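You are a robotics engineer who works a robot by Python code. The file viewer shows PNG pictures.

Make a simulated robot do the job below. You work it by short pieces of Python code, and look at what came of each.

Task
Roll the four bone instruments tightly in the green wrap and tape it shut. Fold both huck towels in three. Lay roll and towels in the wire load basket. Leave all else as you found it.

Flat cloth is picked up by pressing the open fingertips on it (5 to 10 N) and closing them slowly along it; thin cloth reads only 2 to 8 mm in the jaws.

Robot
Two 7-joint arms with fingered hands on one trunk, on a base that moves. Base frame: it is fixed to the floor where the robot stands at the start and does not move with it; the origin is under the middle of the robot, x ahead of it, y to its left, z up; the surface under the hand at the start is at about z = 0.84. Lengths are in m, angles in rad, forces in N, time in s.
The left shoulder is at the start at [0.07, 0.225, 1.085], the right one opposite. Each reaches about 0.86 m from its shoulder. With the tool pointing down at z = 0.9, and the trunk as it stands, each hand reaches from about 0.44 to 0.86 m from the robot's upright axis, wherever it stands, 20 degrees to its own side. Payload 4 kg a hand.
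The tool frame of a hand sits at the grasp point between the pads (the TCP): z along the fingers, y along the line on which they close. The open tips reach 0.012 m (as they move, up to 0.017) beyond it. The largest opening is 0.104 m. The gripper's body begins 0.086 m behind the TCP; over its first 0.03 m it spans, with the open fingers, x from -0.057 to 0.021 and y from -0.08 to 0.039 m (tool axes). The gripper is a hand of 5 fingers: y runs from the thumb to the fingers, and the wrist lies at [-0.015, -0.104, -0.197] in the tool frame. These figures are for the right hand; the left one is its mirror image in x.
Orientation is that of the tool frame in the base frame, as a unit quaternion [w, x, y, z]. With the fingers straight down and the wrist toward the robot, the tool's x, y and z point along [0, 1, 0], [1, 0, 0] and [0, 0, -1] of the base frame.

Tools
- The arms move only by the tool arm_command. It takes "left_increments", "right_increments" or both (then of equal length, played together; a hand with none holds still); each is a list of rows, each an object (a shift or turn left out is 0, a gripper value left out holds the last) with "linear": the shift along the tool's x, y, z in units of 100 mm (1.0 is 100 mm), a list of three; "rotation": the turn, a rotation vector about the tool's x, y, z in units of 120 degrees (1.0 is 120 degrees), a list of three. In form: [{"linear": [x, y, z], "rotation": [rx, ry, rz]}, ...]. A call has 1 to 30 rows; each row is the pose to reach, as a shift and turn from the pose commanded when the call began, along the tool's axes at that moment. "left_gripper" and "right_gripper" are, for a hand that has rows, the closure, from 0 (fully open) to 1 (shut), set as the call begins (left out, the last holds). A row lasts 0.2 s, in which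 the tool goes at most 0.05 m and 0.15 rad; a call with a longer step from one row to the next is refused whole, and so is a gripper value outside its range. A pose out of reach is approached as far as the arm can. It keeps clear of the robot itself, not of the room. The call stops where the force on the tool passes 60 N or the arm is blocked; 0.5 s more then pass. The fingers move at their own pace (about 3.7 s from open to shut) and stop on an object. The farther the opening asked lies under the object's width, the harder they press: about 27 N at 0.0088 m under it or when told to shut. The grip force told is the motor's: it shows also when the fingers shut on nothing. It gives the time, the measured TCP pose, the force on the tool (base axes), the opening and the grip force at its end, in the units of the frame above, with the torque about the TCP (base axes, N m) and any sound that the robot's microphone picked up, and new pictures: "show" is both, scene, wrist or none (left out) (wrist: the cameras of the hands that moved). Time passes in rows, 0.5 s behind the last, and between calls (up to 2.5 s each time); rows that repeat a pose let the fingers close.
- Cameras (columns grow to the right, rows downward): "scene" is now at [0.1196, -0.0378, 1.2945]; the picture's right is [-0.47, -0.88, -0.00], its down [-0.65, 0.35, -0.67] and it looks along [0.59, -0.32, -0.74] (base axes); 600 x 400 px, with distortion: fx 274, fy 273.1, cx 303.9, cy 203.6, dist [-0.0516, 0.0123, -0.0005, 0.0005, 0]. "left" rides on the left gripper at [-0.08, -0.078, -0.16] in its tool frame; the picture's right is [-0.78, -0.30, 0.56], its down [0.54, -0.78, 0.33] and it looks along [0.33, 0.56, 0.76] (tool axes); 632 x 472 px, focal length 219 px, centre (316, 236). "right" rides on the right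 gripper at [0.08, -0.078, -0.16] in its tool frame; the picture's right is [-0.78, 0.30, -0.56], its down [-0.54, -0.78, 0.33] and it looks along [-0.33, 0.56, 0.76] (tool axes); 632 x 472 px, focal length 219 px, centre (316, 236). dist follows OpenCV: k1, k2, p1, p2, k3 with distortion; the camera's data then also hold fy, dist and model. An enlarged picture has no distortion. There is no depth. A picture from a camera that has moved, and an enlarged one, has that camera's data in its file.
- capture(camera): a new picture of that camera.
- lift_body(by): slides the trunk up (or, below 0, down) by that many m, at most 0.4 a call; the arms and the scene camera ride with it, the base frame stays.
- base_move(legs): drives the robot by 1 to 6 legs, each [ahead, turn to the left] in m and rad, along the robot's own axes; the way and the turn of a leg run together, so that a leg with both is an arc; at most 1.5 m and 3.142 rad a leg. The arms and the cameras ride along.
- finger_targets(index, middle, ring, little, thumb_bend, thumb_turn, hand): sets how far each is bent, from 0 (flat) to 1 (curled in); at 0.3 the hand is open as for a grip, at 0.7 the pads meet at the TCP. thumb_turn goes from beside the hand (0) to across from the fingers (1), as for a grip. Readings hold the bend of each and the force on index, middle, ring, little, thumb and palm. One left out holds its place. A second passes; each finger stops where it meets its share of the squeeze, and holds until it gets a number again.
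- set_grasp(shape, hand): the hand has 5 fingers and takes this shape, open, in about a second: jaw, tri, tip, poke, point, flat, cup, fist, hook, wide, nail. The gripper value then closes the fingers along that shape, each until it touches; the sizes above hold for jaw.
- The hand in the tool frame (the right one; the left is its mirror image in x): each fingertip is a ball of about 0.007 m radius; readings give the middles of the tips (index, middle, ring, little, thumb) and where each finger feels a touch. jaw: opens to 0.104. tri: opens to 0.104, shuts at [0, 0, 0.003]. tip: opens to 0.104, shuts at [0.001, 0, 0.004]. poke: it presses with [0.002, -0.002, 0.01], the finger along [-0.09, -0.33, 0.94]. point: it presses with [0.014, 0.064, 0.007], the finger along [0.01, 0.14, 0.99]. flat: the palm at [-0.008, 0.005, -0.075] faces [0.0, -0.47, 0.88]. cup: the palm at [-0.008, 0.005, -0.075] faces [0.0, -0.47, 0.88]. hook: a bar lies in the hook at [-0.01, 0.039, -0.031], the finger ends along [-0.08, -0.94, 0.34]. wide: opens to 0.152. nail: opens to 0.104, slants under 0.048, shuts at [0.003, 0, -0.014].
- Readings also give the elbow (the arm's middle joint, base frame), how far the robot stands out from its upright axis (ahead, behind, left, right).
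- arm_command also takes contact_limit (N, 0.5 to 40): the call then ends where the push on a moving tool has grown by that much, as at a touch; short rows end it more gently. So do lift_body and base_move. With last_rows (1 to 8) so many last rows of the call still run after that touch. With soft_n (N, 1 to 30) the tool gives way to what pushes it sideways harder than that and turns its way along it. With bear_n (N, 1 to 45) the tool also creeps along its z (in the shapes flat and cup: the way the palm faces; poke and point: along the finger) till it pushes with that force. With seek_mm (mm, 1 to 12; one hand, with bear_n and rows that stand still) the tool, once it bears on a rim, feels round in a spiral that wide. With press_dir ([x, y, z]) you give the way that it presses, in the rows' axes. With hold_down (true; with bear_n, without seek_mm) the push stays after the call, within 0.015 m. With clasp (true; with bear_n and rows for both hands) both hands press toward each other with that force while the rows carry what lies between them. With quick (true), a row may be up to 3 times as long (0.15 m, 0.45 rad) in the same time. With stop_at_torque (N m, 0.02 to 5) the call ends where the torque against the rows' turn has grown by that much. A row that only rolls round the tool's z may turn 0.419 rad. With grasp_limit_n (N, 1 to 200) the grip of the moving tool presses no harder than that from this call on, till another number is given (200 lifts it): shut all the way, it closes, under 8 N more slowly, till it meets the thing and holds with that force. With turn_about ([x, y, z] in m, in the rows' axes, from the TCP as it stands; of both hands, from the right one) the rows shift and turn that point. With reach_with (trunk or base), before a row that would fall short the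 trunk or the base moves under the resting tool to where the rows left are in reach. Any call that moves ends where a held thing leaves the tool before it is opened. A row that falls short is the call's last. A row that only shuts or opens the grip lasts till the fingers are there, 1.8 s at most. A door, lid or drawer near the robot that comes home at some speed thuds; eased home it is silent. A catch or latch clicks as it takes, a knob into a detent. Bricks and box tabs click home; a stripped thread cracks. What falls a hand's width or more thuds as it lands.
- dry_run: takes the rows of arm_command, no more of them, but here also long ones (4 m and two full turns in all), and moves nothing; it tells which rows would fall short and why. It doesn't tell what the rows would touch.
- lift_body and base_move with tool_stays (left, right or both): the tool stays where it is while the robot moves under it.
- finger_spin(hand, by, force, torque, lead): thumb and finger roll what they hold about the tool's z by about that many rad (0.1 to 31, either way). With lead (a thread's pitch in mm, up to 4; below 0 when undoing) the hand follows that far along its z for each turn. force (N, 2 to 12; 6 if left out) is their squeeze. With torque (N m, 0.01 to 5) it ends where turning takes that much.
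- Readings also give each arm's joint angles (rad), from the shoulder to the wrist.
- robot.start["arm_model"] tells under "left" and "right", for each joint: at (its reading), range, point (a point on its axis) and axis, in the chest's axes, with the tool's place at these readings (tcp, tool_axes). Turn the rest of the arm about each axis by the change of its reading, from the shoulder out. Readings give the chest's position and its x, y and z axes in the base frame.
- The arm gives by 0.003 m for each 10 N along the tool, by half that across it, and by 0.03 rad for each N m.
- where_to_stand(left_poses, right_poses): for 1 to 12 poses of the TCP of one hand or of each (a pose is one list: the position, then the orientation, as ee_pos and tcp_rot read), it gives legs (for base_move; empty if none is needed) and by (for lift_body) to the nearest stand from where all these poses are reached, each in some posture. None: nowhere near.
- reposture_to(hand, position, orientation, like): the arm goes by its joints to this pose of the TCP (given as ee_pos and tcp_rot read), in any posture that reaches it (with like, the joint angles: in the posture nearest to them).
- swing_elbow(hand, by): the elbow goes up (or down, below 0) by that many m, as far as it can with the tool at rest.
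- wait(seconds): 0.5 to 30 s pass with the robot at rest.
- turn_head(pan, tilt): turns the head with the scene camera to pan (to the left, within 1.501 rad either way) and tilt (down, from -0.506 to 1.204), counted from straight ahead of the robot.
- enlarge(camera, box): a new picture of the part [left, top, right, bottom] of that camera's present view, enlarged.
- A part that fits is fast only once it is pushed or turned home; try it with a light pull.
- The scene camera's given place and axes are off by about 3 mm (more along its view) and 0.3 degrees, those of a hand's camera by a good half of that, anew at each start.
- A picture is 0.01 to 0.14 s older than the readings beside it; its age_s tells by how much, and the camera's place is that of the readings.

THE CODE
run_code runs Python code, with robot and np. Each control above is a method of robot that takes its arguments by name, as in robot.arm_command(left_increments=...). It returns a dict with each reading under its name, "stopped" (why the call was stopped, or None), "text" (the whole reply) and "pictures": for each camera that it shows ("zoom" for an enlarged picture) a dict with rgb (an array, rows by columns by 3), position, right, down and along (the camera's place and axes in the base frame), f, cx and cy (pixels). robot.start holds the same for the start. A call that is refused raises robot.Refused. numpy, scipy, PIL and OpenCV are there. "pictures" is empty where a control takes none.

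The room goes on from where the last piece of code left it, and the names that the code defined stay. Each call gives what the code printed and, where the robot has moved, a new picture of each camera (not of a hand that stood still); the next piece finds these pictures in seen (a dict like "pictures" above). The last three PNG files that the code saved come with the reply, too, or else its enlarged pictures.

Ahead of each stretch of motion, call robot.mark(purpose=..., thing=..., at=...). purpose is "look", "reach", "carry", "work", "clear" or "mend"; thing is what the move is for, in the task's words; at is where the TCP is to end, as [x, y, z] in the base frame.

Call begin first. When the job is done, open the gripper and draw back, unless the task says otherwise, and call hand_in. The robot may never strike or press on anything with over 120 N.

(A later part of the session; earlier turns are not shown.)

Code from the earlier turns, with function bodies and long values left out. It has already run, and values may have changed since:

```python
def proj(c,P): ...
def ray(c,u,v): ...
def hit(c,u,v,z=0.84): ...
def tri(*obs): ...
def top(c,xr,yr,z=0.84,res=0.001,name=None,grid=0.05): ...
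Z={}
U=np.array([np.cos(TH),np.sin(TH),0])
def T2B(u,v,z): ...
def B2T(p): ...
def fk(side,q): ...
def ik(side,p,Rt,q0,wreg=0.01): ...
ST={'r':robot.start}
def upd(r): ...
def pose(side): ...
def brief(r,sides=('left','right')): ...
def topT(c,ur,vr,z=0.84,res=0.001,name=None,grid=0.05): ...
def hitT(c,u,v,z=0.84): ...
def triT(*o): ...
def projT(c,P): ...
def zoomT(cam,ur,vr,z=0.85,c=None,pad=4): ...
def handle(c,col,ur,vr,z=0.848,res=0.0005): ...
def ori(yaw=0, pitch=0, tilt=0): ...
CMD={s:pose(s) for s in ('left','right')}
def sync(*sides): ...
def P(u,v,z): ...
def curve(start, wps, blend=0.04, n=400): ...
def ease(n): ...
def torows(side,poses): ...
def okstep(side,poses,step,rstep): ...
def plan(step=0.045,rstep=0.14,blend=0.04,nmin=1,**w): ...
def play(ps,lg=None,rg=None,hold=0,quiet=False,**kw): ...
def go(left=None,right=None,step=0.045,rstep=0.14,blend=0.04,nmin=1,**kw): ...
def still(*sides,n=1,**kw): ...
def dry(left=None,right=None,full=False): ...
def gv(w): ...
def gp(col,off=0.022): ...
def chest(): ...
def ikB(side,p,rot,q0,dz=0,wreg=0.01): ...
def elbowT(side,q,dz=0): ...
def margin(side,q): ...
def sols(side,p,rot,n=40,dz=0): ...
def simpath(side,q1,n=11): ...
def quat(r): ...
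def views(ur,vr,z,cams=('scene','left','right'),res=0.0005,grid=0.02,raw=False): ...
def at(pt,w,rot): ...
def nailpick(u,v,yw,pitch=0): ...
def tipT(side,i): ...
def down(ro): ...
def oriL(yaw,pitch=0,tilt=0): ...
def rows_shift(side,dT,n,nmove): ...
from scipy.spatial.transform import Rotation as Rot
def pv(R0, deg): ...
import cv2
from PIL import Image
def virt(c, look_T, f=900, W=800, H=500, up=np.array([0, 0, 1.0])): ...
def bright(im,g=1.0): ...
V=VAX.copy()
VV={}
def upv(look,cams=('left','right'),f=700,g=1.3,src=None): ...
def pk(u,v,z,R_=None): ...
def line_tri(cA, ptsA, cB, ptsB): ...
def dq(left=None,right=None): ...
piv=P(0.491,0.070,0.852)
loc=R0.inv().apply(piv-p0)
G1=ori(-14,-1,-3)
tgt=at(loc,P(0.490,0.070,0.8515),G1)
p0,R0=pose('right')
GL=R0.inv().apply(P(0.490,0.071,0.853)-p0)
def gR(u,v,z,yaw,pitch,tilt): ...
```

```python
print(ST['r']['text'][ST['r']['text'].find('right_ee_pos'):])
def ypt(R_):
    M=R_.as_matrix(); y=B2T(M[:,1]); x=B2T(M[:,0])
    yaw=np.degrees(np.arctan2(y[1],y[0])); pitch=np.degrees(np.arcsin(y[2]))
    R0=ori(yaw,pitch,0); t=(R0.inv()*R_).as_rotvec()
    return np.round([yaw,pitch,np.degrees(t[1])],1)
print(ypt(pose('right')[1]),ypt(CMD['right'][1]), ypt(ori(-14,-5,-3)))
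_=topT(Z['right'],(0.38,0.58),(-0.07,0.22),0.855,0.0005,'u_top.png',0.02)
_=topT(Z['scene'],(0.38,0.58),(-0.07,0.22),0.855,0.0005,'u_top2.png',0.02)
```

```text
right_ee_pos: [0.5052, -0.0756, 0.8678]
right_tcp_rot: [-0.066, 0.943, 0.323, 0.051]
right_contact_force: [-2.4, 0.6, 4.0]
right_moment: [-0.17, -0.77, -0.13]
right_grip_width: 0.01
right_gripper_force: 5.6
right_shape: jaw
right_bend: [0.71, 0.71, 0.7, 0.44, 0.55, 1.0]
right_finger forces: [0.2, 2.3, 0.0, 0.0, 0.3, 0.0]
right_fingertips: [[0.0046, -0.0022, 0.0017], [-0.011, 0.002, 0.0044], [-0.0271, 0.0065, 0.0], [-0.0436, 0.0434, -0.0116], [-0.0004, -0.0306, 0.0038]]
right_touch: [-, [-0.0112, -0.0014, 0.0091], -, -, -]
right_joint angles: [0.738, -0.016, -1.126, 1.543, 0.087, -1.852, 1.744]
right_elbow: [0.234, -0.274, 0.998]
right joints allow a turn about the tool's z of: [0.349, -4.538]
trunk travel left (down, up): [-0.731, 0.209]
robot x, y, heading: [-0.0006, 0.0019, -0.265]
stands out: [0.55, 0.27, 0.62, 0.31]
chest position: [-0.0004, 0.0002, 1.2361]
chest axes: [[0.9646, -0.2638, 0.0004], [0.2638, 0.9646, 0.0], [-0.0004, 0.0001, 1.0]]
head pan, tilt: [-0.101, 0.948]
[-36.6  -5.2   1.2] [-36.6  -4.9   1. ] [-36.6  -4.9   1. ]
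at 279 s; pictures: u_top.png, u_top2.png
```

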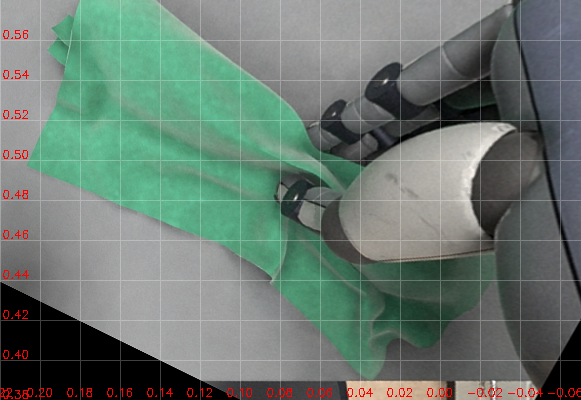

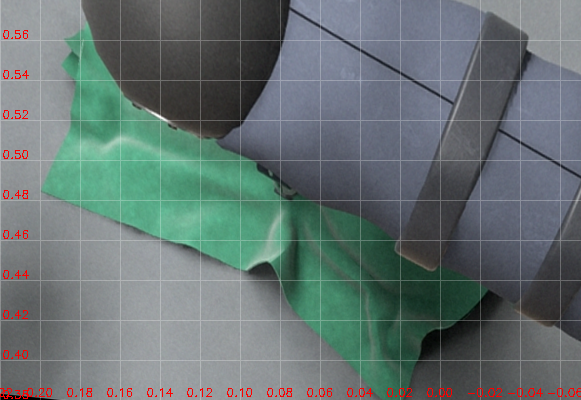

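```python
import types
used=set()
def names(co):
    s=set(co.co_names)
    for c in co.co_consts:
        if isinstance(c,types.CodeType): s|=names(c)
    return s
G=globals()
for k,fn in list(G.items()):
    if isinstance(fn,types.FunctionType) and fn.__globals__ is G:
        for n in names(fn.__code__):
            if n in G and not isinstance(G[n],(types.FunctionType,types.ModuleType,type)): used.add((n,k))
from collections import defaultdict
dd=defaultdict(list)
for n,k in used: dd[n].append(k)
for n in sorted(dd): print(n,type(G[n]).__name__,dd[n])
for cand in (Rot.from_matrix(np.array([[0,1,0],[1,0,0],[0,0,-1.]]).T), Rot.from_matrix(np.array([V,U,[0,0,-1.]]).T)):
    R0=cand
    M=ori(30,0,20).as_matrix(); print([np.round(B2T(M[:,i]),2) for i in range(3)])
```

```text
AM dict ['sols', 'ik', 'margin', 'fk']
BC ndarray ['pk']
CMD dict ['torows', 'still', 'sync', 'plan', 'rows_shift', 'play', 'okstep']
COL dict ['handle']
GL ndarray ['gR']
INS dict ['gp']
LOG list ['play']
OP Rotation ['pk']
R0 Rotation ['f', 'ori']
ST dict ['chest', 'pose', 'simpath', 'tipT', 'upd']
U ndarray ['T2B', 'fn', 'projT', 'B2T', 'ori', 'f']
V ndarray ['f', 'T2B', 'fn', 'projT', 'B2T', 'ori']
VAX ndarray ['pv']
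VV dict ['upv']
W ndarray ['ikB', 'f', 'T2B', 'fn', 'projT', 'ori', 'elbowT', 'down']
Z dict ['views', 'upv']
c_ str ['handle']
robot Robot ['zoomT', 'play', 'dry']
[array([-0.68,  0.65, -0.33]), array([ 0.71,  0.7 , -0.09]), array([ 0.17, -0.3 , -0.94])]
[array([-0.47,  0.81, -0.34]), array([ 0.87,  0.5 , -0.  ]), array([ 0.17, -0.3 , -0.94])]
at 279 s; pictures: none, as the robot has not moved
```

```python
sync()
robot.mark(purpose="mend", thing="turn the roll back square", at=[float(x) for x in gR(0.52,0.076,0.866,-8,0,-2)[0]])
print(ypt(ori(-8,0,-2)))
r=go(right=[gR(0.52,0.076,0.866,-8,0,-2)],step=0.005,rstep=0.07)
print([np.round(tipT('right',i),4) for i in range(5)], ST['r']['right_bend'],ST['r'].get('right_touch'))
views((0.42,0.58),(-0.07,0.22),0.85,raw=True)
upv((0.51,0.07,0.85),f=800)
_=topT(Z['right'],(0.40,0.60),(-0.07,0.22),0.855,0.0005,'u_top.png',0.02)
```

```text
[-8. -0.  2.]
t 281.0 stopped None
  right T [0.5339 0.0725 0.8706] F [-4.9, 0.7, 8.0] w 0.0068 g 5.2 ff [0.3, 1.4, 0.1, 0.1, 6.9, 0.0] q [0.853, 0.049, -1.234, 1.515, 0.197, -1.599, 1.361]
[array([0.5307, 0.0793, 0.8691]), array([0.5315, 0.0619, 0.8666]), array([0.5362, 0.0448, 0.8696]), array([0.5702, 0.0225, 0.8805]), array([0.5069, 0.0773, 0.8675])] [0.72, 0.72, 0.7, 0.44, 0.55, 1.0] [[0.0064, -0.0079, 0.0061], [-0.0054, -0.0038, 0.0123], None, None, [-0.0025, -0.0311, 0.0113]]
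at 281 s; pictures: scene, right, u_left.png, u_right.png, u_top.png
```

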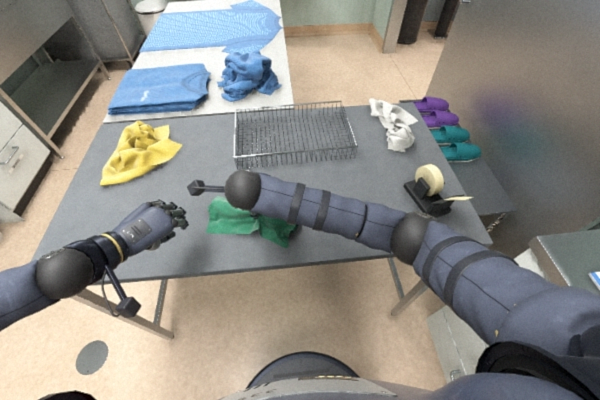

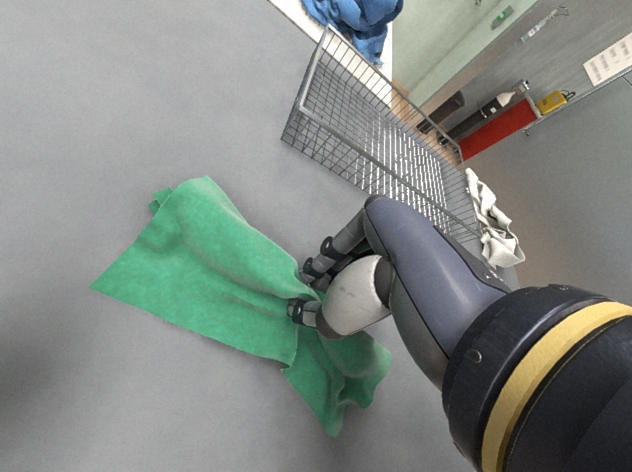

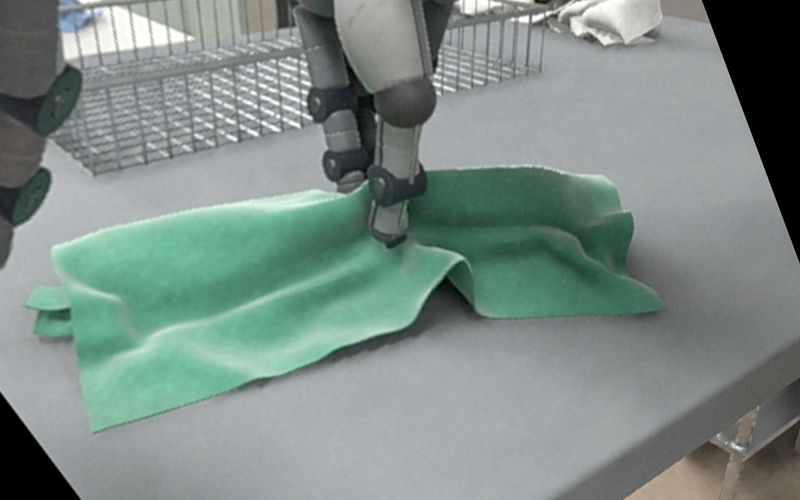

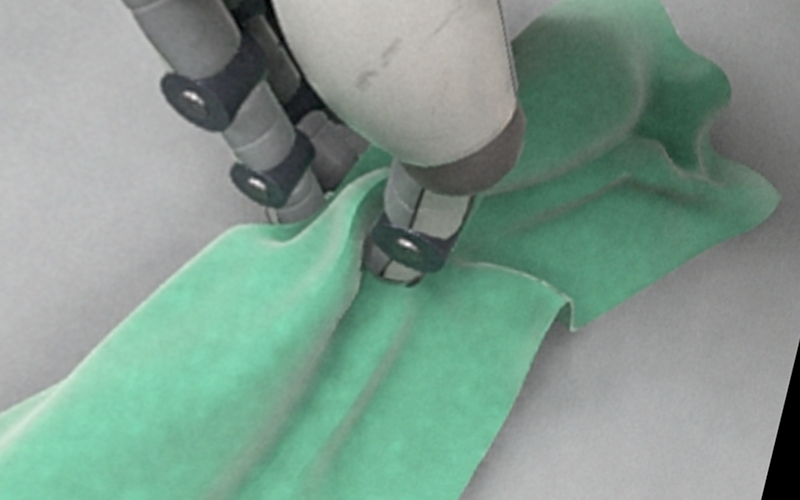

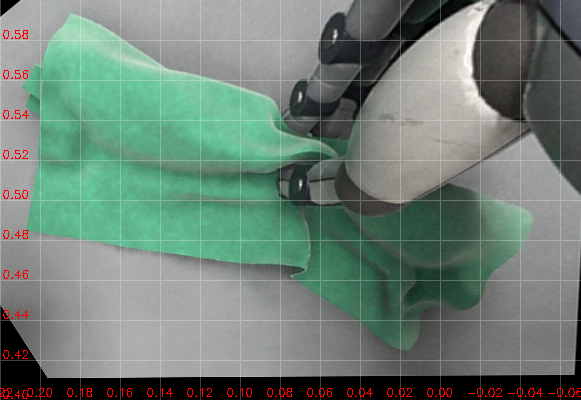

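```python
sync()
robot.mark(purpose="mend", thing="let go of the roll", at=[float(x) for x in P(0.52,0.06,0.925)])
p_,r_=CMD['right']
r=go(right=[(p_+np.array([0,0,0.005]),r_)],step=0.001,rg=gv(0.03))
r=go(right=[(p_+np.array([0,0,0.025]),r_),(P(0.52,0.055,0.925),ori(-8,8,-8))],step=0.015,rg=gv(0.06))
views((0.42,0.60),(-0.07,0.22),0.85,raw=True)
upv((0.51,0.07,0.85),f=700)
_=topT(Z['right'],(0.40,0.60),(-0.07,0.22),0.855,0.0005,'u_top.png',0.02)
```

```text
t 284.4 stopped None
  right T [0.5348 0.072  0.8703] F [-1.1, 0.5, -1.3] w 0.0308 g 0.1 ff [0.0, 0.0, 0.1, 0.0, 0.1, 0.0] q [0.853, 0.047, -1.236, 1.515, 0.19, -1.602, 1.354]
t 286.2 stopped None
  right T [0.5209 0.0545 0.9202] F [-3.0, 1.7, -2.9] w 0.0584 g 0.1 ff [0.0, 0.0, 0.0, 0.0, 0.0, 0.0] q [0.841, 0.173, -1.239, 1.801, 0.099, -1.635, 1.426]
at 286 s; pictures: scene, right, u_left.png, u_right.png, u_top.png
```

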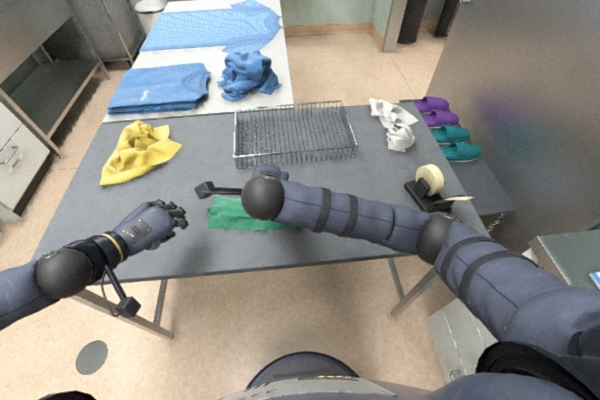

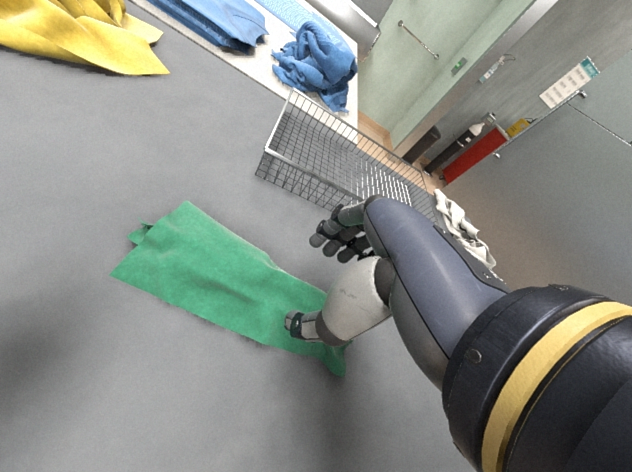

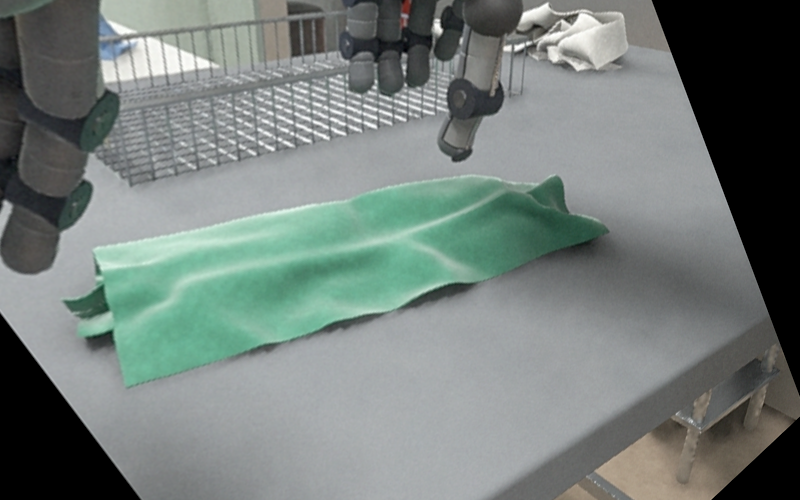

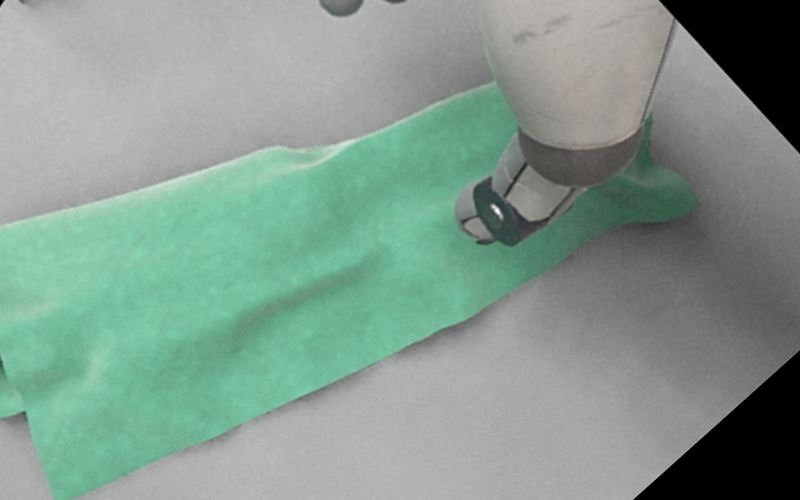

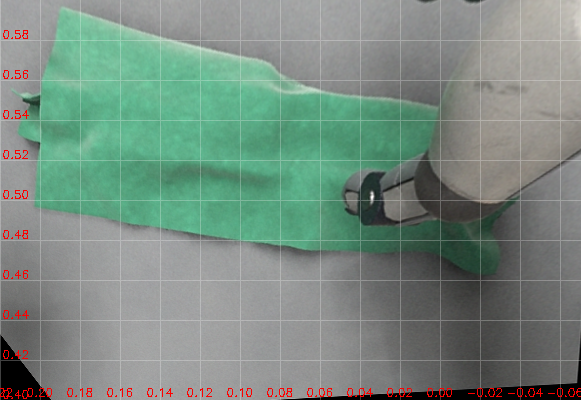

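```python
zl=zoomT('left',(0.48,0.60),(0.14,0.23),0.85)
zr=zoomT('right',(0.48,0.60),(0.14,0.23),0.85)
zs=zoomT('scene',(0.46,0.60),(0.10,0.23),0.85)
upv((0.54,0.19,0.85),f=1800,src={'left':zl,'right':zr})
Image.fromarray(zs['rgb']).save('u_s.png')
```

```text
at 286 s; pictures: u_left.png, u_right.png, u_s.png
```

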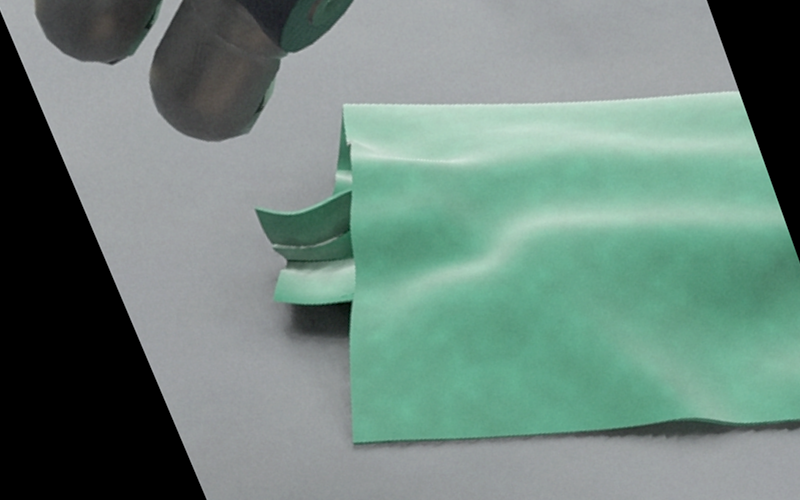

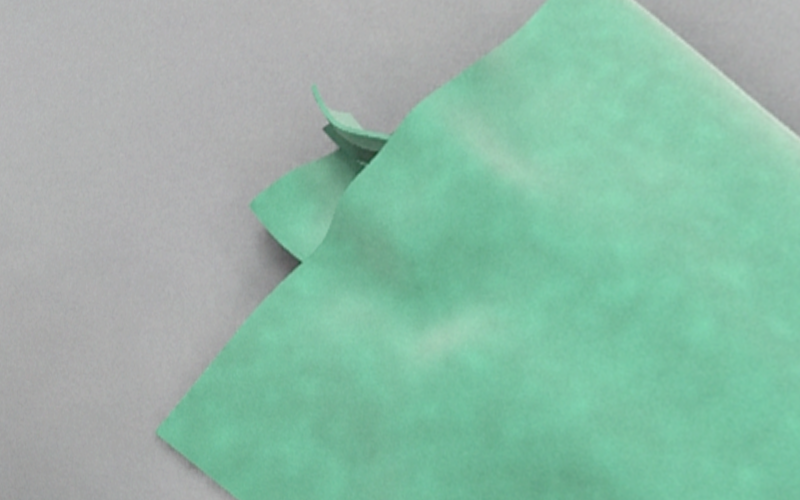

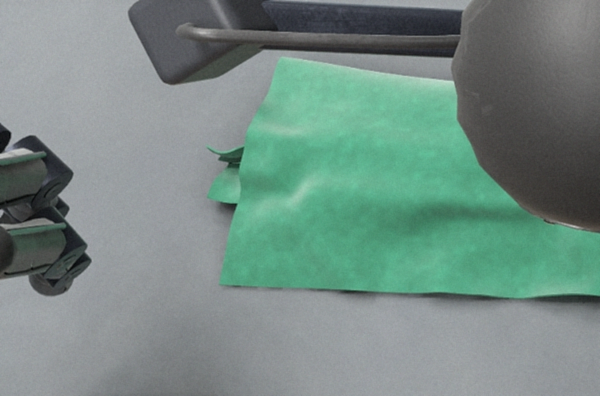

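```python
for cam in ('scene','right'):
    c=seen[cam] if cam in seen else robot.capture(camera=cam)['pictures'][cam]
    pts=np.array([projT(c,np.array(p)) for p in [(0.44,-0.405,0.965),(0.48,-0.40,0.893),(0.545,-0.378,0.94),(0.46,-0.42,0.84)]]).reshape(4,-1)[:,:2]
    print(cam,np.round(pts))
```

```text
scene [[469. 197.]
 [446. 202.]
 [435. 171.]
 [448. 219.]]
right [[669. 456.]
 [565. 408.]
 [572. 353.]
 [537. 424.]]
at 286 s; pictures: none, as the robot has not moved
```

```python
a=robot.enlarge(camera='scene',box=[400,150,490,220])['pictures']['zoom']
b=robot.enlarge(camera='right',box=[500,340,632,460])['pictures']['zoom']
Image.fromarray(a['rgb']).save('a.png');Image.fromarray(b['rgb']).save('b.png')
```

```text
at 286 s; pictures: a.png, b.png
```

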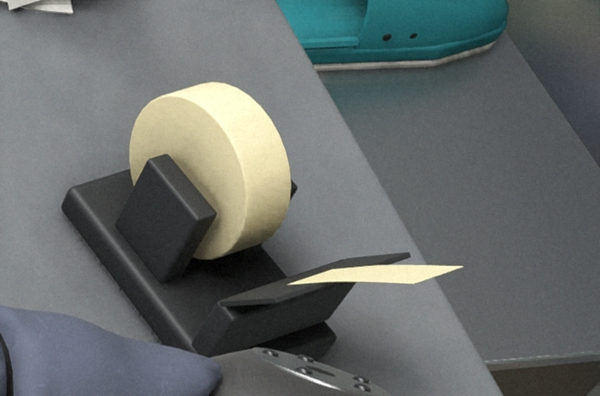

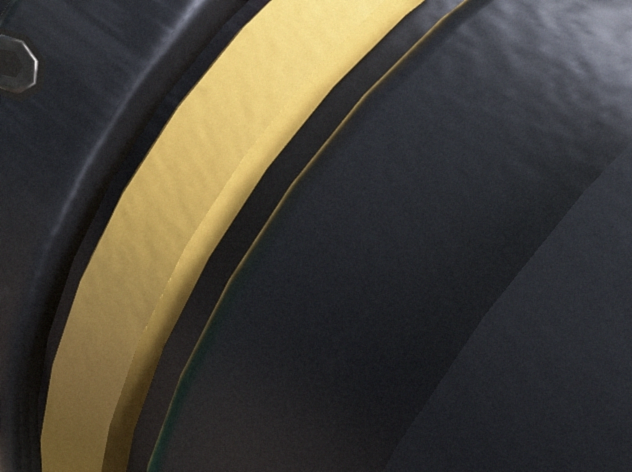

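```python
def mapimg(c,ur,vr,z,res):
    us=np.arange(ur[1],ur[0],-res); vs=np.arange(vr[1],vr[0],-res)
    vv,uu=np.meshgrid(vs,us)
    Pw=uu[...,None]*U+vv[...,None]*V+np.array([0,0,z])-np.array(c['position'])
    X=Pw@np.array(c['right']);Y=Pw@np.array(c['down']);Zz=Pw@np.array(c['along'])
    mx=(c['f']*X/Zz+c['cx']).astype(np.float32); my=(c.get('fy',c['f'])*Y/Zz+c['cy']).astype(np.float32)
    return cv2.remap(np.ascontiguousarray(c['rgb']),mx,my,cv2.INTER_LINEAR).astype(np.float32),us,vs
def sweep(cs,ur,vr,zs,res=0.0005,win=(5,14),lo=1.0,hi=5.0):
    sc=[]
    for z in zs:
        ims=[]
        for c in cs:
            im,us,vs=mapimg(c,ur,vr,z,res); g=np.log(im[...,1]+5)
            h=cv2.GaussianBlur(g,(0,0),lo)-cv2.GaussianBlur(g,(0,0),hi)
            h=h/np.sqrt(cv2.GaussianBlur(h*h,(0,0),4)+1e-6); ims.append(h)
        s=0
        for i in range(len(ims)):
            for j in range(i): s=s+cv2.GaussianBlur(ims[i]*ims[j],(0,0),sigmaX=win[1],sigmaY=win[0])
        sc.append(s)
    sc=np.array(sc); return zs[sc.argmax(0)],sc.max(0),us,vs
def showH(H,S,us,vs,name,zr=(0.84,0.875),thr=0.15):
    im=cv2.applyColorMap(np.clip((H-zr[0])/(zr[1]-zr[0])*255,0,255).astype(np.uint8),cv2.COLORMAP_JET)[...,::-1].copy()
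    im[S<thr]=60
    for i,u_ in enumerate(us):
        if abs(u_/0.02-round(u_/0.02))<1e-3: cv2.line(im,(0,i),(12,i),(255,255,255)); cv2.putText(im,f'{u_:.2f}',(14,i+4),0,0.35,(255,255,255))
    for j,v_ in enumerate(vs):
        if abs(v_/0.04-round(v_/0.04))<1e-3: cv2.line(im,(j,len(us)-12),(j,len(us)),(255,255,255)); cv2.putText(im,f'{v_:.2f}',(j-12,len(us)-14),0,0.35,(255,255,255))
    Image.fromarray(im).save(name)
zr_=zoomT('right',(0.47,0.60),(0.03,0.21),0.85); zl_=zoomT('left',(0.47,0.60),(0.03,0.21),0.85); zs_=zoomT('scene',(0.47,0.60),(0.03,0.21),0.85)
H,S,us,vs=sweep([zr_,zl_],(0.46,0.61),(-0.04,0.22),np.arange(0.838,0.878,0.0005))
showH(H,S,us,vs,'h.png',thr=0.25)
for v_ in (0.17,0.14,0.11,0.08,0.05):
    j=np.argmin(abs(vs-v_)); print(v_,[(round(float(us[i]),3),round(float(H[i,j]),4)) for i in range(len(us)-1,0,-12) if S[i,j]>0.25])
H2,S2,us,vs=sweep([zr_,zs_],(0.46,0.61),(-0.04,0.22),np.arange(0.838,0.878,0.0005))
showH(H2,S2,us,vs,'h2.png',thr=0.25)
```

```text
0.17 [(0.473, 0.8725), (0.479, 0.852), (0.491, 0.8385), (0.497, 0.8385), (0.503, 0.877), (0.515, 0.851), (0.527, 0.849), (0.533, 0.85), (0.539, 0.848), (0.545, 0.847), (0.551, 0.843), (0.557, 0.864), (0.587, 0.8535), (0.593, 0.853), (0.599, 0.8525)]
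0.14 [(0.485, 0.839), (0.491, 0.839), (0.497, 0.8425), (0.503, 0.8425), (0.509, 0.871), (0.515, 0.8775), (0.521, 0.8605), (0.527, 0.8585), (0.533, 0.859), (0.539, 0.862), (0.551, 0.843), (0.557, 0.8605), (0.563, 0.8645), (0.569, 0.8475), (0.581, 0.8555), (0.587, 0.8545), (0.593, 0.848), (0.605, 0.845)]
0.11 [(0.461, 0.853), (0.479, 0.878), (0.485, 0.84), (0.491, 0.8405), (0.497, 0.868), (0.503, 0.8655), (0.509, 0.848), (0.515, 0.8495), (0.521, 0.8575), (0.527, 0.8605), (0.533, 0.861), (0.539, 0.8645), (0.545, 0.8715), (0.551, 0.84), (0.557, 0.8645), (0.569, 0.8585), (0.575, 0.858), (0.581, 0.8425), (0.605, 0.871)]
0.08 [(0.467, 0.855), (0.473, 0.8405), (0.479, 0.8395), (0.485, 0.842), (0.497, 0.844), (0.503, 0.864), (0.509, 0.8535), (0.515, 0.855), (0.521, 0.874), (0.527, 0.8565), (0.533, 0.861), (0.539, 0.854), (0.551, 0.8645), (0.557, 0.8615), (0.563, 0.86), (0.569, 0.859), (0.587, 0.848)]
0.05 [(0.473, 0.839), (0.479, 0.839), (0.491, 0.841), (0.503, 0.839), (0.509, 0.858), (0.515, 0.8555), (0.521, 0.8745), (0.527, 0.8575), (0.533, 0.8635), (0.539, 0.865), (0.545, 0.8665), (0.551, 0.866), (0.563, 0.8575), (0.587, 0.845), (0.599, 0.84)]
at 286 s; pictures: h.png, h2.png
```

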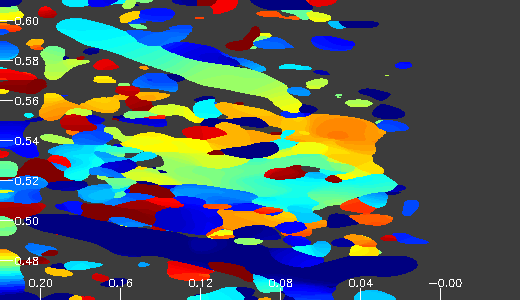

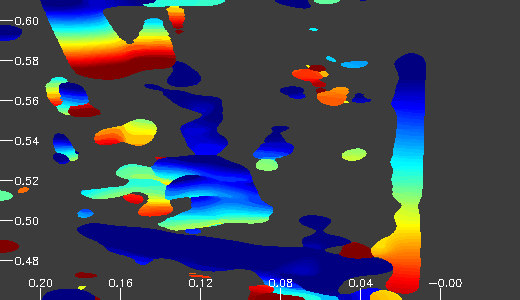

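```python
sync()
MID=np.array([-0.011,0.007,0.004])
OS=ori(-12,-8,-4)
def fm(u,v,z,R_=None): return at(MID,P(u,v,z),R_ if R_ is not None else OS)
robot.mark(purpose="reach", thing="near shoulder of the roll", at=[float(x) for x in fm(0.527,0.068,0.869)[0]])
w=[fm(0.505,0.071,0.895),fm(0.506,0.072,0.876)]
print(dq(None,w+[fm(0.60,0.055,0.868)]))
r=go(right=w,step=0.005,blend=0.01,rg=1,grasp_limit_n=8,hold=1)
print([np.round(tipT('right',i),4) for i in range(5)])
r=go(right=[fm(0.518,0.070,0.870),fm(0.527,0.068,0.868)],step=0.004,blend=0.005,contact_limit=5)
print([np.round(tipT('right',i),4) for i in range(5)],ST['r'].get('right_touch'))
views((0.46,0.60),(-0.07,0.22),0.85,raw=True)
upv((0.53,0.09,0.85),f=800)
```

```text
every row is in reach
t 291.7 stopped None
  right T [0.5018 0.0843 0.8811] F [-0.5, 1.0, 1.4] w 0.0 g 3.6 ff [0.1, 0.1, 0.1, 0.0, 0.1, 0.0] q [0.817, 0.014, -1.155, 1.564, 0.271, -1.714, 1.386]
[array([0.5072, 0.0898, 0.8769]), array([0.5017, 0.0737, 0.8762]), array([0.4993, 0.0573, 0.878 ]), array([0.4996, 0.041 , 0.889 ]), array([0.4969, 0.0853, 0.8781])]
t 293.8 stopped None
  right T [0.5233 0.0803 0.8736] F [-1.7, 0.3, -0.8] w 0.0 g 8.2 ff [0.0, 0.0, 0.0, 0.0, 0.1, 0.0] q [0.845, 0.016, -1.155, 1.487, 0.293, -1.649, 1.365]
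[array([0.5287, 0.0858, 0.8694]), array([0.521, 0.07 , 0.869]), array([0.5172, 0.0542, 0.8706]), array([0.5179, 0.0378, 0.8825]), array([0.5184, 0.0813, 0.8706])] None
at 295 s; pictures: scene, right, v_right.png, u_left.png, u_right.png
```

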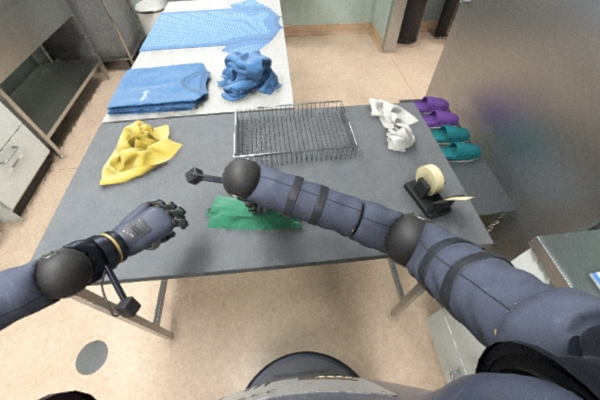

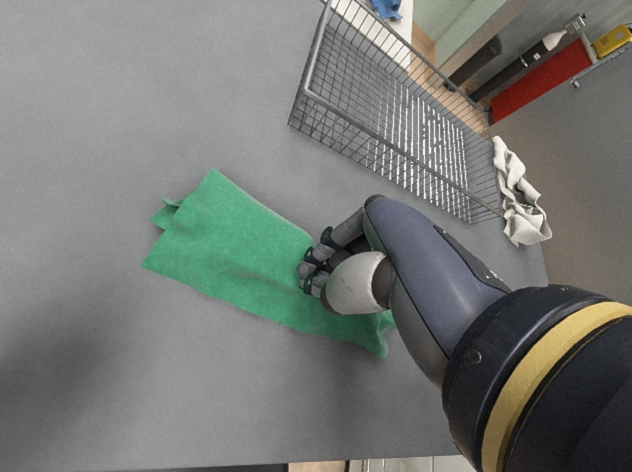

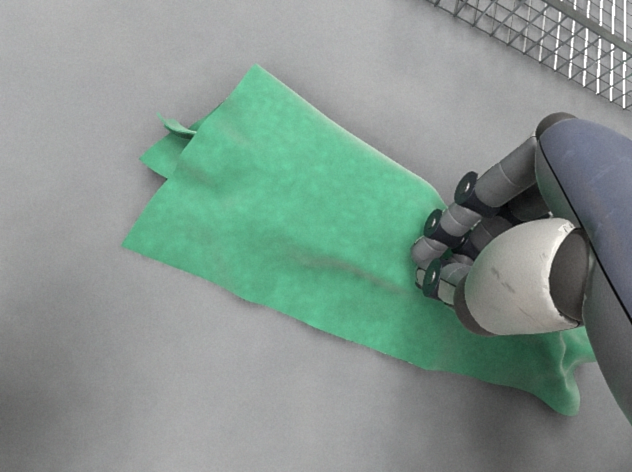

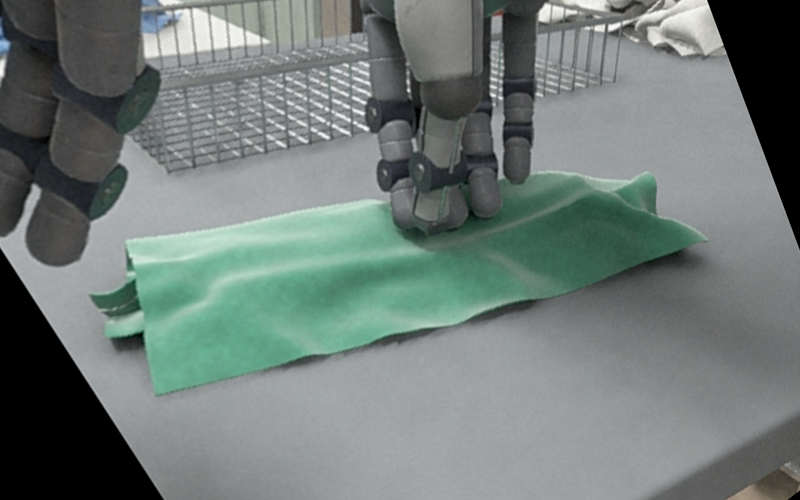

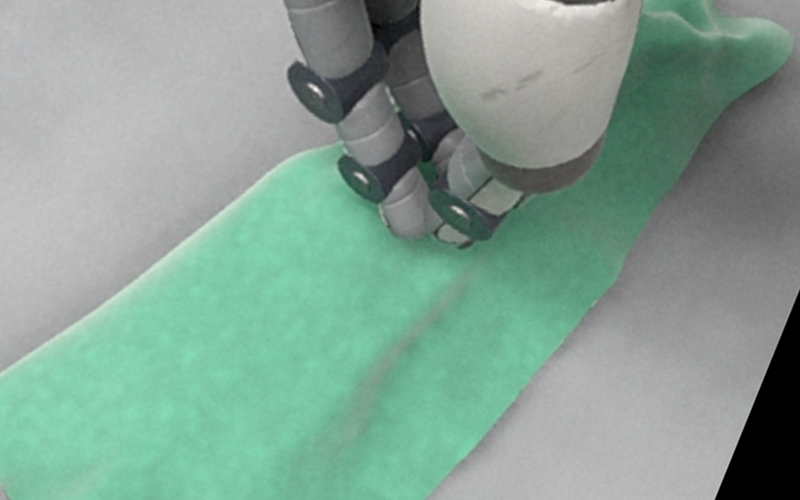

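```python
robot.mark(purpose="work", thing="stroke the inner flap over the instruments", at=[float(x) for x in fm(0.55,0.063,0.866)[0]])
r=go(right=[fm(0.531,0.067,0.865)],step=0.002,bear_n=3.5,press_dir=down(OS),hold=2)
print([np.round(tipT('right',i),4) for i in range(5)],ST['r'].get('right_touch'))
views((0.46,0.60),(-0.07,0.22),0.85,raw=True)
upv((0.53,0.09,0.85),f=800)
```

```text
t 296.8 stopped None
  right T [0.5272 0.0792 0.8648] F [-2.6, -0.6, 3.9] w 0.0 g 7.8 ff [0.0, 0.1, 0.0, 0.1, 0.0, 0.1] q [0.836, 0.017, -1.159, 1.463, 0.286, -1.62, 1.36]
[array([0.5316, 0.0842, 0.8606]), array([0.5233, 0.0694, 0.8609]), array([0.5216, 0.0521, 0.8624]), array([0.5217, 0.0366, 0.8737]), array([0.5228, 0.0806, 0.8631])] None
at 297 s; pictures: scene, right, v_right.png, u_left.png, u_right.png
```

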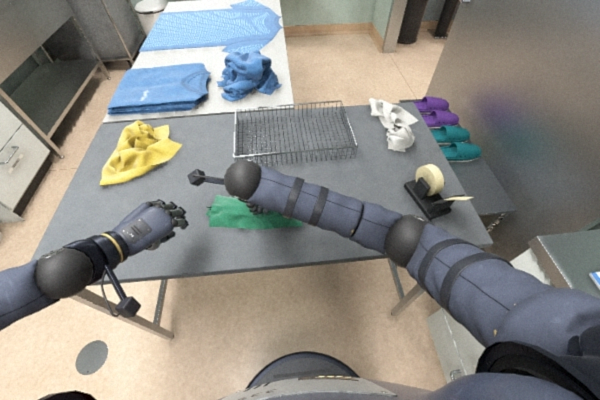

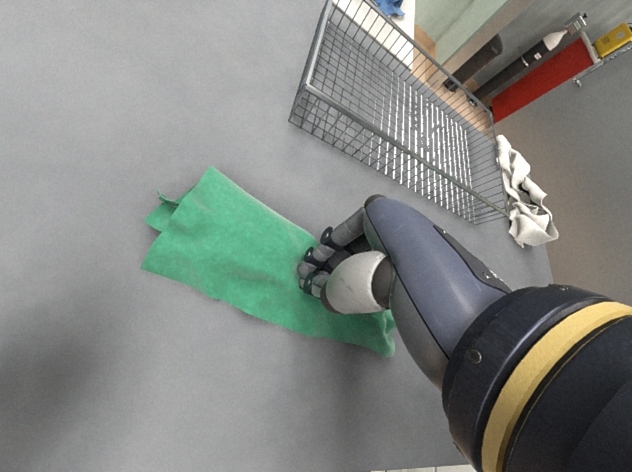

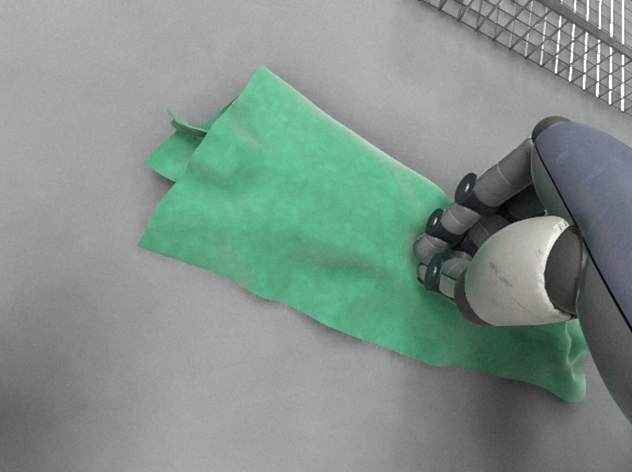

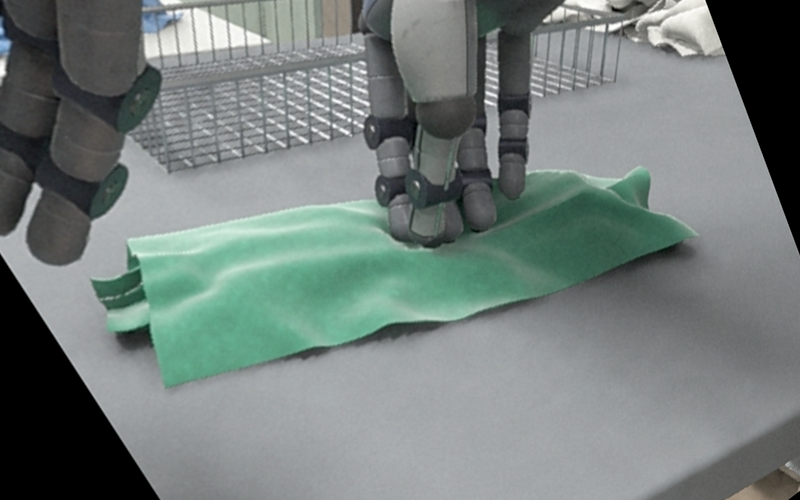

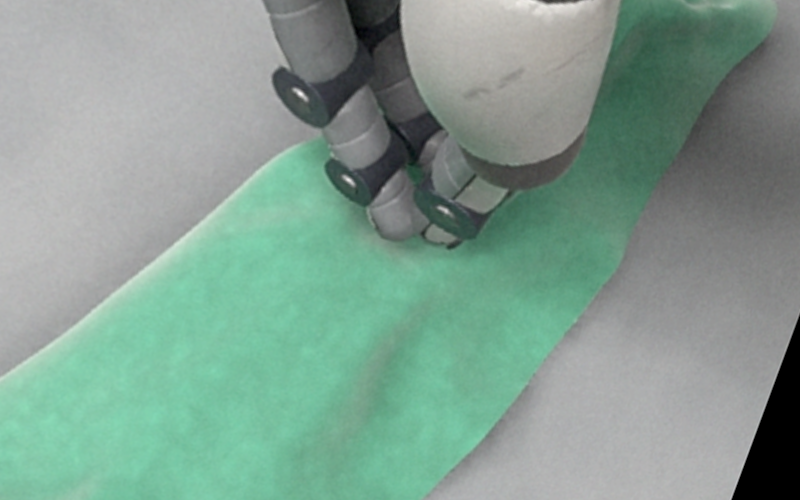

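```python
sync()
r=go(right=[fm(0.541,0.065,0.8655),fm(0.551,0.063,0.8665)],step=0.003,blend=0.003,contact_limit=9)
print([np.round(tipT('right',i),4) for i in range(5)],ST['r'].get('right_touch'))
views((0.46,0.61),(-0.07,0.22),0.85,raw=True)
upv((0.54,0.09,0.85),f=800)
_=topT(Z['right'],(0.44,0.62),(-0.07,0.23),0.855,0.0005,'u_top.png',0.02)
```

```text
t 298.9 stopped None
  right T [0.5466 0.0746 0.8704] F [-1.7, 0.4, -1.8] w 0.0 g 8.1 ff [0.1, 0.0, 0.0, 0.1, 0.0, 0.0] q [0.866, 0.009, -1.129, 1.403, 0.309, -1.599, 1.325]
[array([0.5528, 0.0812, 0.8659]), array([0.5431, 0.0644, 0.8653]), array([0.5407, 0.0475, 0.868 ]), array([0.5408, 0.0321, 0.8794]), array([0.5422, 0.076 , 0.8688])] None
at 301 s; pictures: scene, right, u_left.png, u_right.png, u_top.png
```

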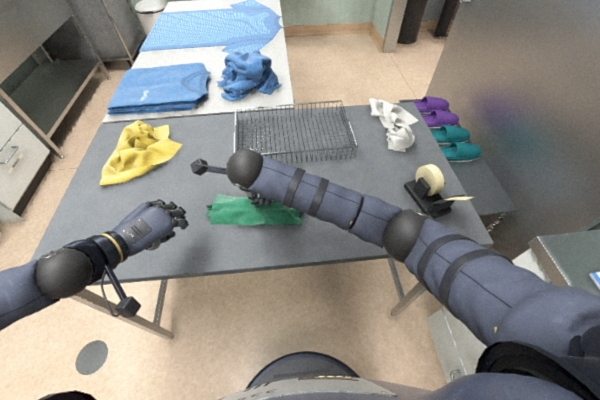

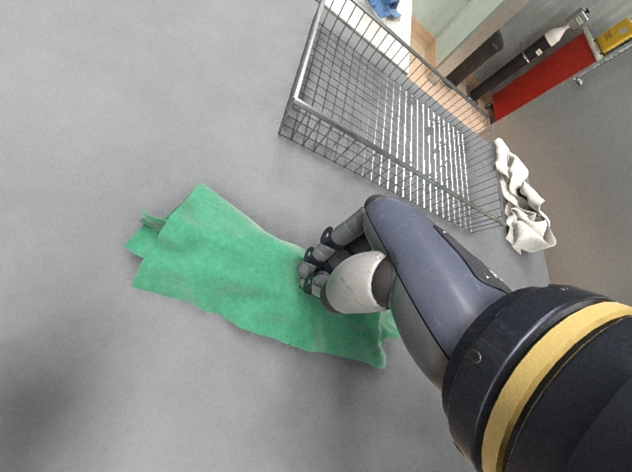

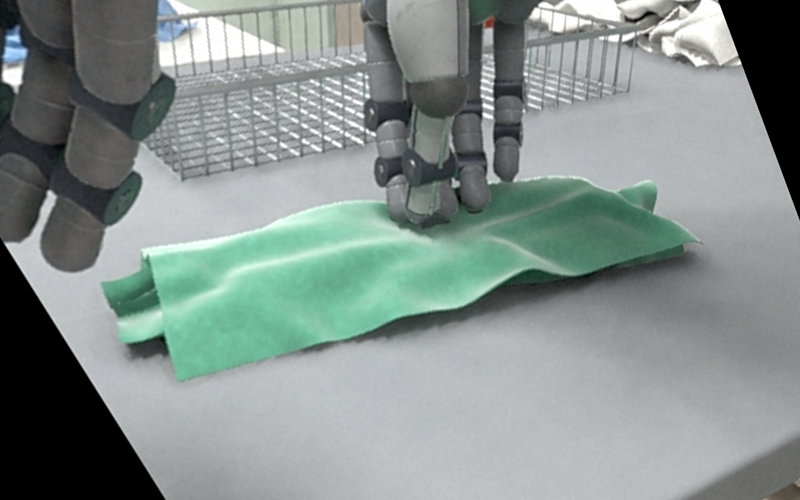

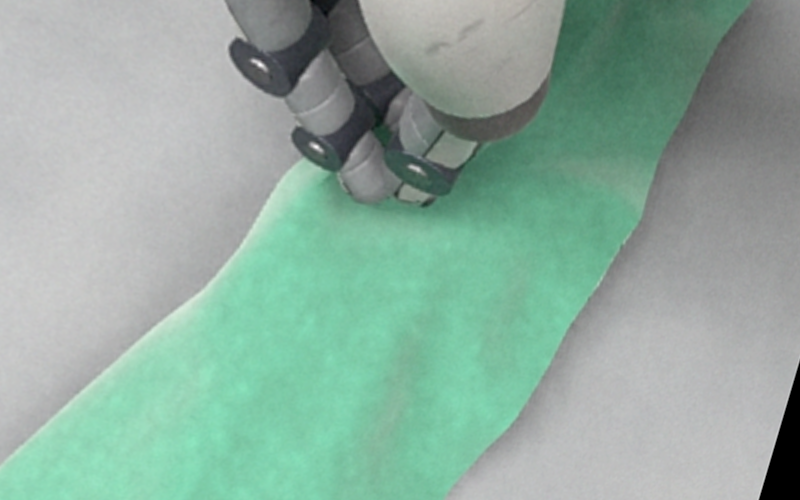

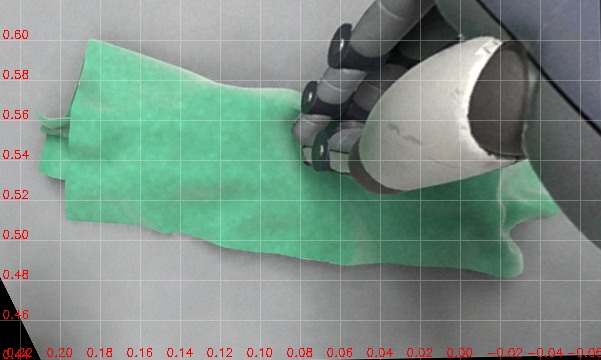

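```python
robot.mark(purpose="mend", thing="edge of the green wrap", at=[float(x) for x in P(0.455,0.07,0.885)])
w=[fm(0.548,0.063,0.89),(P(0.50,0.07,0.905),ori(-10,15,-3)),(P(0.455,0.075,0.885),ori(-8,42,0))]
print(dq(None,w))
r=go(right=w,step=0.025,blend=0.02,rg=gv(0.028))
print([np.round(tipT('right',i),4) for i in range(5)])
views((0.46,0.61),(-0.07,0.22),0.85,raw=True)
upv((0.52,0.08,0.85),f=800)
_=topT(Z['scene'],(0.44,0.62),(-0.07,0.23),0.85,0.0005,'u_top.png',0.02)
```

```text
every row is in reach
t 303.1 stopped None
  right T [0.4547 0.0753 0.8845] F [-2.4, -2.0, -1.0] w 0.028 g 0.1 ff [0.0, 0.0, 0.1, 0.0, 0.1, 0.0] q [0.696, 0.037, -1.698, 1.696, -0.677, -1.859, 1.644]
[array([0.4737, 0.0785, 0.8959]), array([0.4706, 0.062 , 0.8953]), array([0.4672, 0.0458, 0.8995]), array([0.4577, 0.0323, 0.9083]), array([0.4403, 0.0784, 0.8678])]
at 303 s; pictures: scene, right, u_left.png, u_right.png, u_top.png
```

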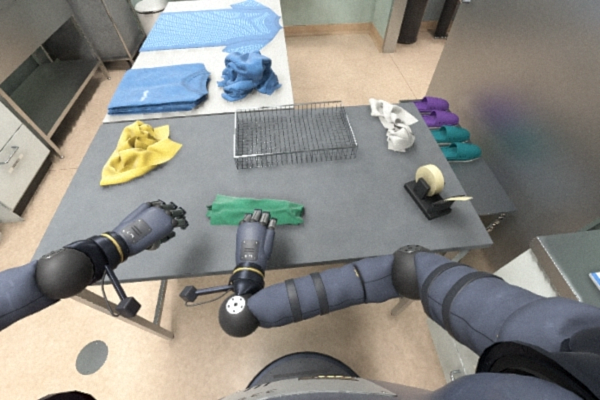

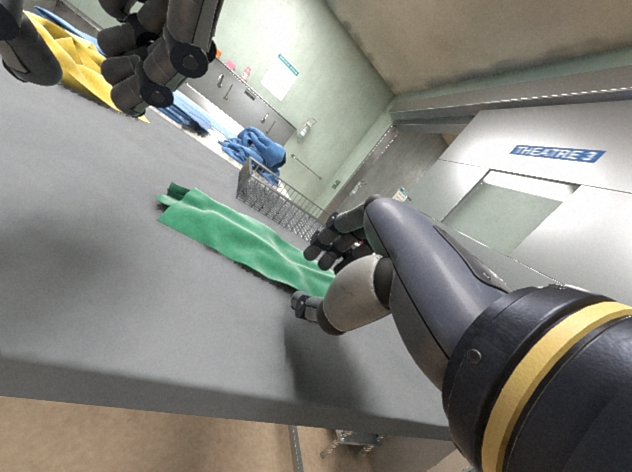

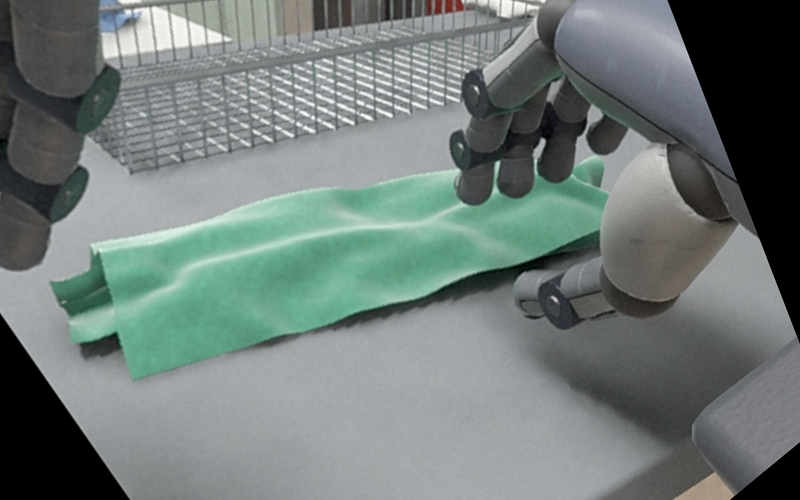

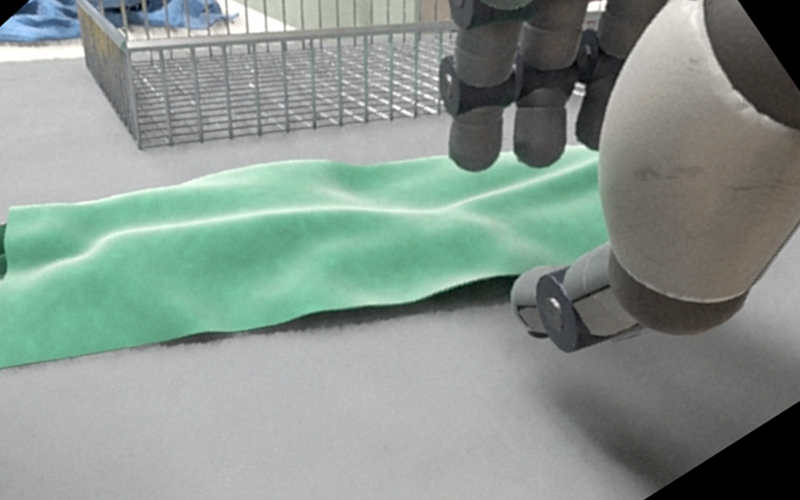

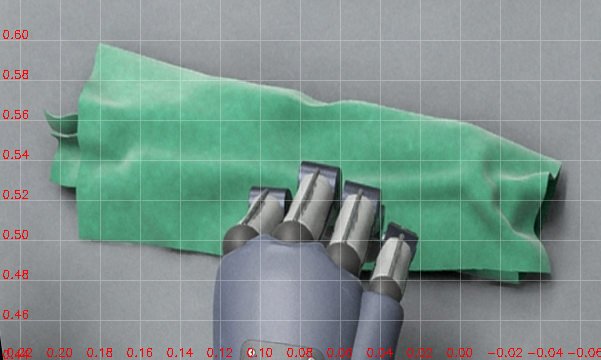

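```python
def hitU(c,px,py,u0,slope=0.0):
    d=np.array(c['along'])*c['f']+(px-c['cx'])*np.array(c['right'])+(py-c['cy'])*np.array(c['down'])
    o=B2T(np.array(c['position'])); d=B2T(d)
    t=(u0+slope*o[1]-o[0])/(d[0]-slope*d[1]); return o+t*d
for p_ in [(100,354),(200,333),(250,331),(300,318),(400,302),(450,286),(500,276)]:
    print('R',p_,np.round(hitU(VV['right'],*p_,0.4835,0.06),4))
for p_ in [(135,380),(250,345),(330,325),(420,298),(470,275),(530,262),(600,235)]:
    print('L',p_,np.round(hitU(VV['left'],*p_,0.4835,0.06),4))
print(ST['r']['time'], ypt(pose('right')[1]), np.round(B2T(pose('right')[0]),4))
```

```text
R (100, 354) [0.494  0.1749 0.8488]
R (200, 333) [0.4925 0.15   0.8498]
R (250, 331) [0.4917 0.137  0.8478]
R (300, 318) [0.4909 0.1232 0.849 ]
R (400, 302) [0.4891 0.094  0.8485]
R (450, 286) [0.4882 0.0785 0.8509]
R (500, 276) [0.4872 0.0623 0.8513]
L (135, 380) [0.4957 0.2025 0.8486]
L (250, 345) [0.4933 0.1628 0.8482]
L (330, 325) [0.4914 0.1317 0.846 ]
L (420, 298) [0.489  0.0923 0.8453]
L (470, 275) [0.4876 0.0683 0.8487]
L (530, 262) [0.4857 0.0368 0.8459]
L (600, 235) [ 0.4833 -0.0033  0.8483]
303.1 [-8.3 41.8  0.1] [0.4547 0.0753 0.8845]
at 303 s; pictures: none, as the robot has not moved
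```

```python
sync()
THB=np.array(ST['r']['right_fingertips'][4]); print(THB)
OE=ori(-5,46,0)
def th(u,v,z,R_=None): return at(THB,P(u,v,z),R_ if R_ is not None else OE)
robot.mark(purpose="mend", thing="edge of the green wrap", at=[float(x) for x in th(0.494,0.064,0.849)[0]])
r=go(right=[th(0.462,0.067,0.853),th(0.474,0.066,0.8482),th(0.494,0.064,0.8485)],step=0.006,blend=0.004,contact_limit=7)
print([np.round(tipT('right',i),4) for i in range(5)],ST['r'].get('right_touch'))
views((0.46,0.61),(-0.07,0.22),0.85,raw=True)
upv((0.50,0.07,0.85),f=1200)
```

```text
[ 0.0009 -0.022   0.0027]
t 306.2 stopped None
  right T [0.5066 0.0622 0.8664] F [-4.2, 0.8, 0.0] w 0.0268 g 0.1 ff [0.1, 0.0, 0.0, 0.0, 1.8, 0.1] q [0.649, 0.106, -1.595, 1.585, -0.789, -1.609, 1.663]
[array([0.5246, 0.0666, 0.879 ]), array([0.5225, 0.0499, 0.8784]), array([0.5198, 0.0336, 0.8826]), array([0.5106, 0.0197, 0.8909]), array([0.4941, 0.0626, 0.8496])] [None, None, None, None, [0.003, -0.0254, 0.0118]]
at 306 s; pictures: scene, right, v_right.png, u_left.png, u_right.png
```

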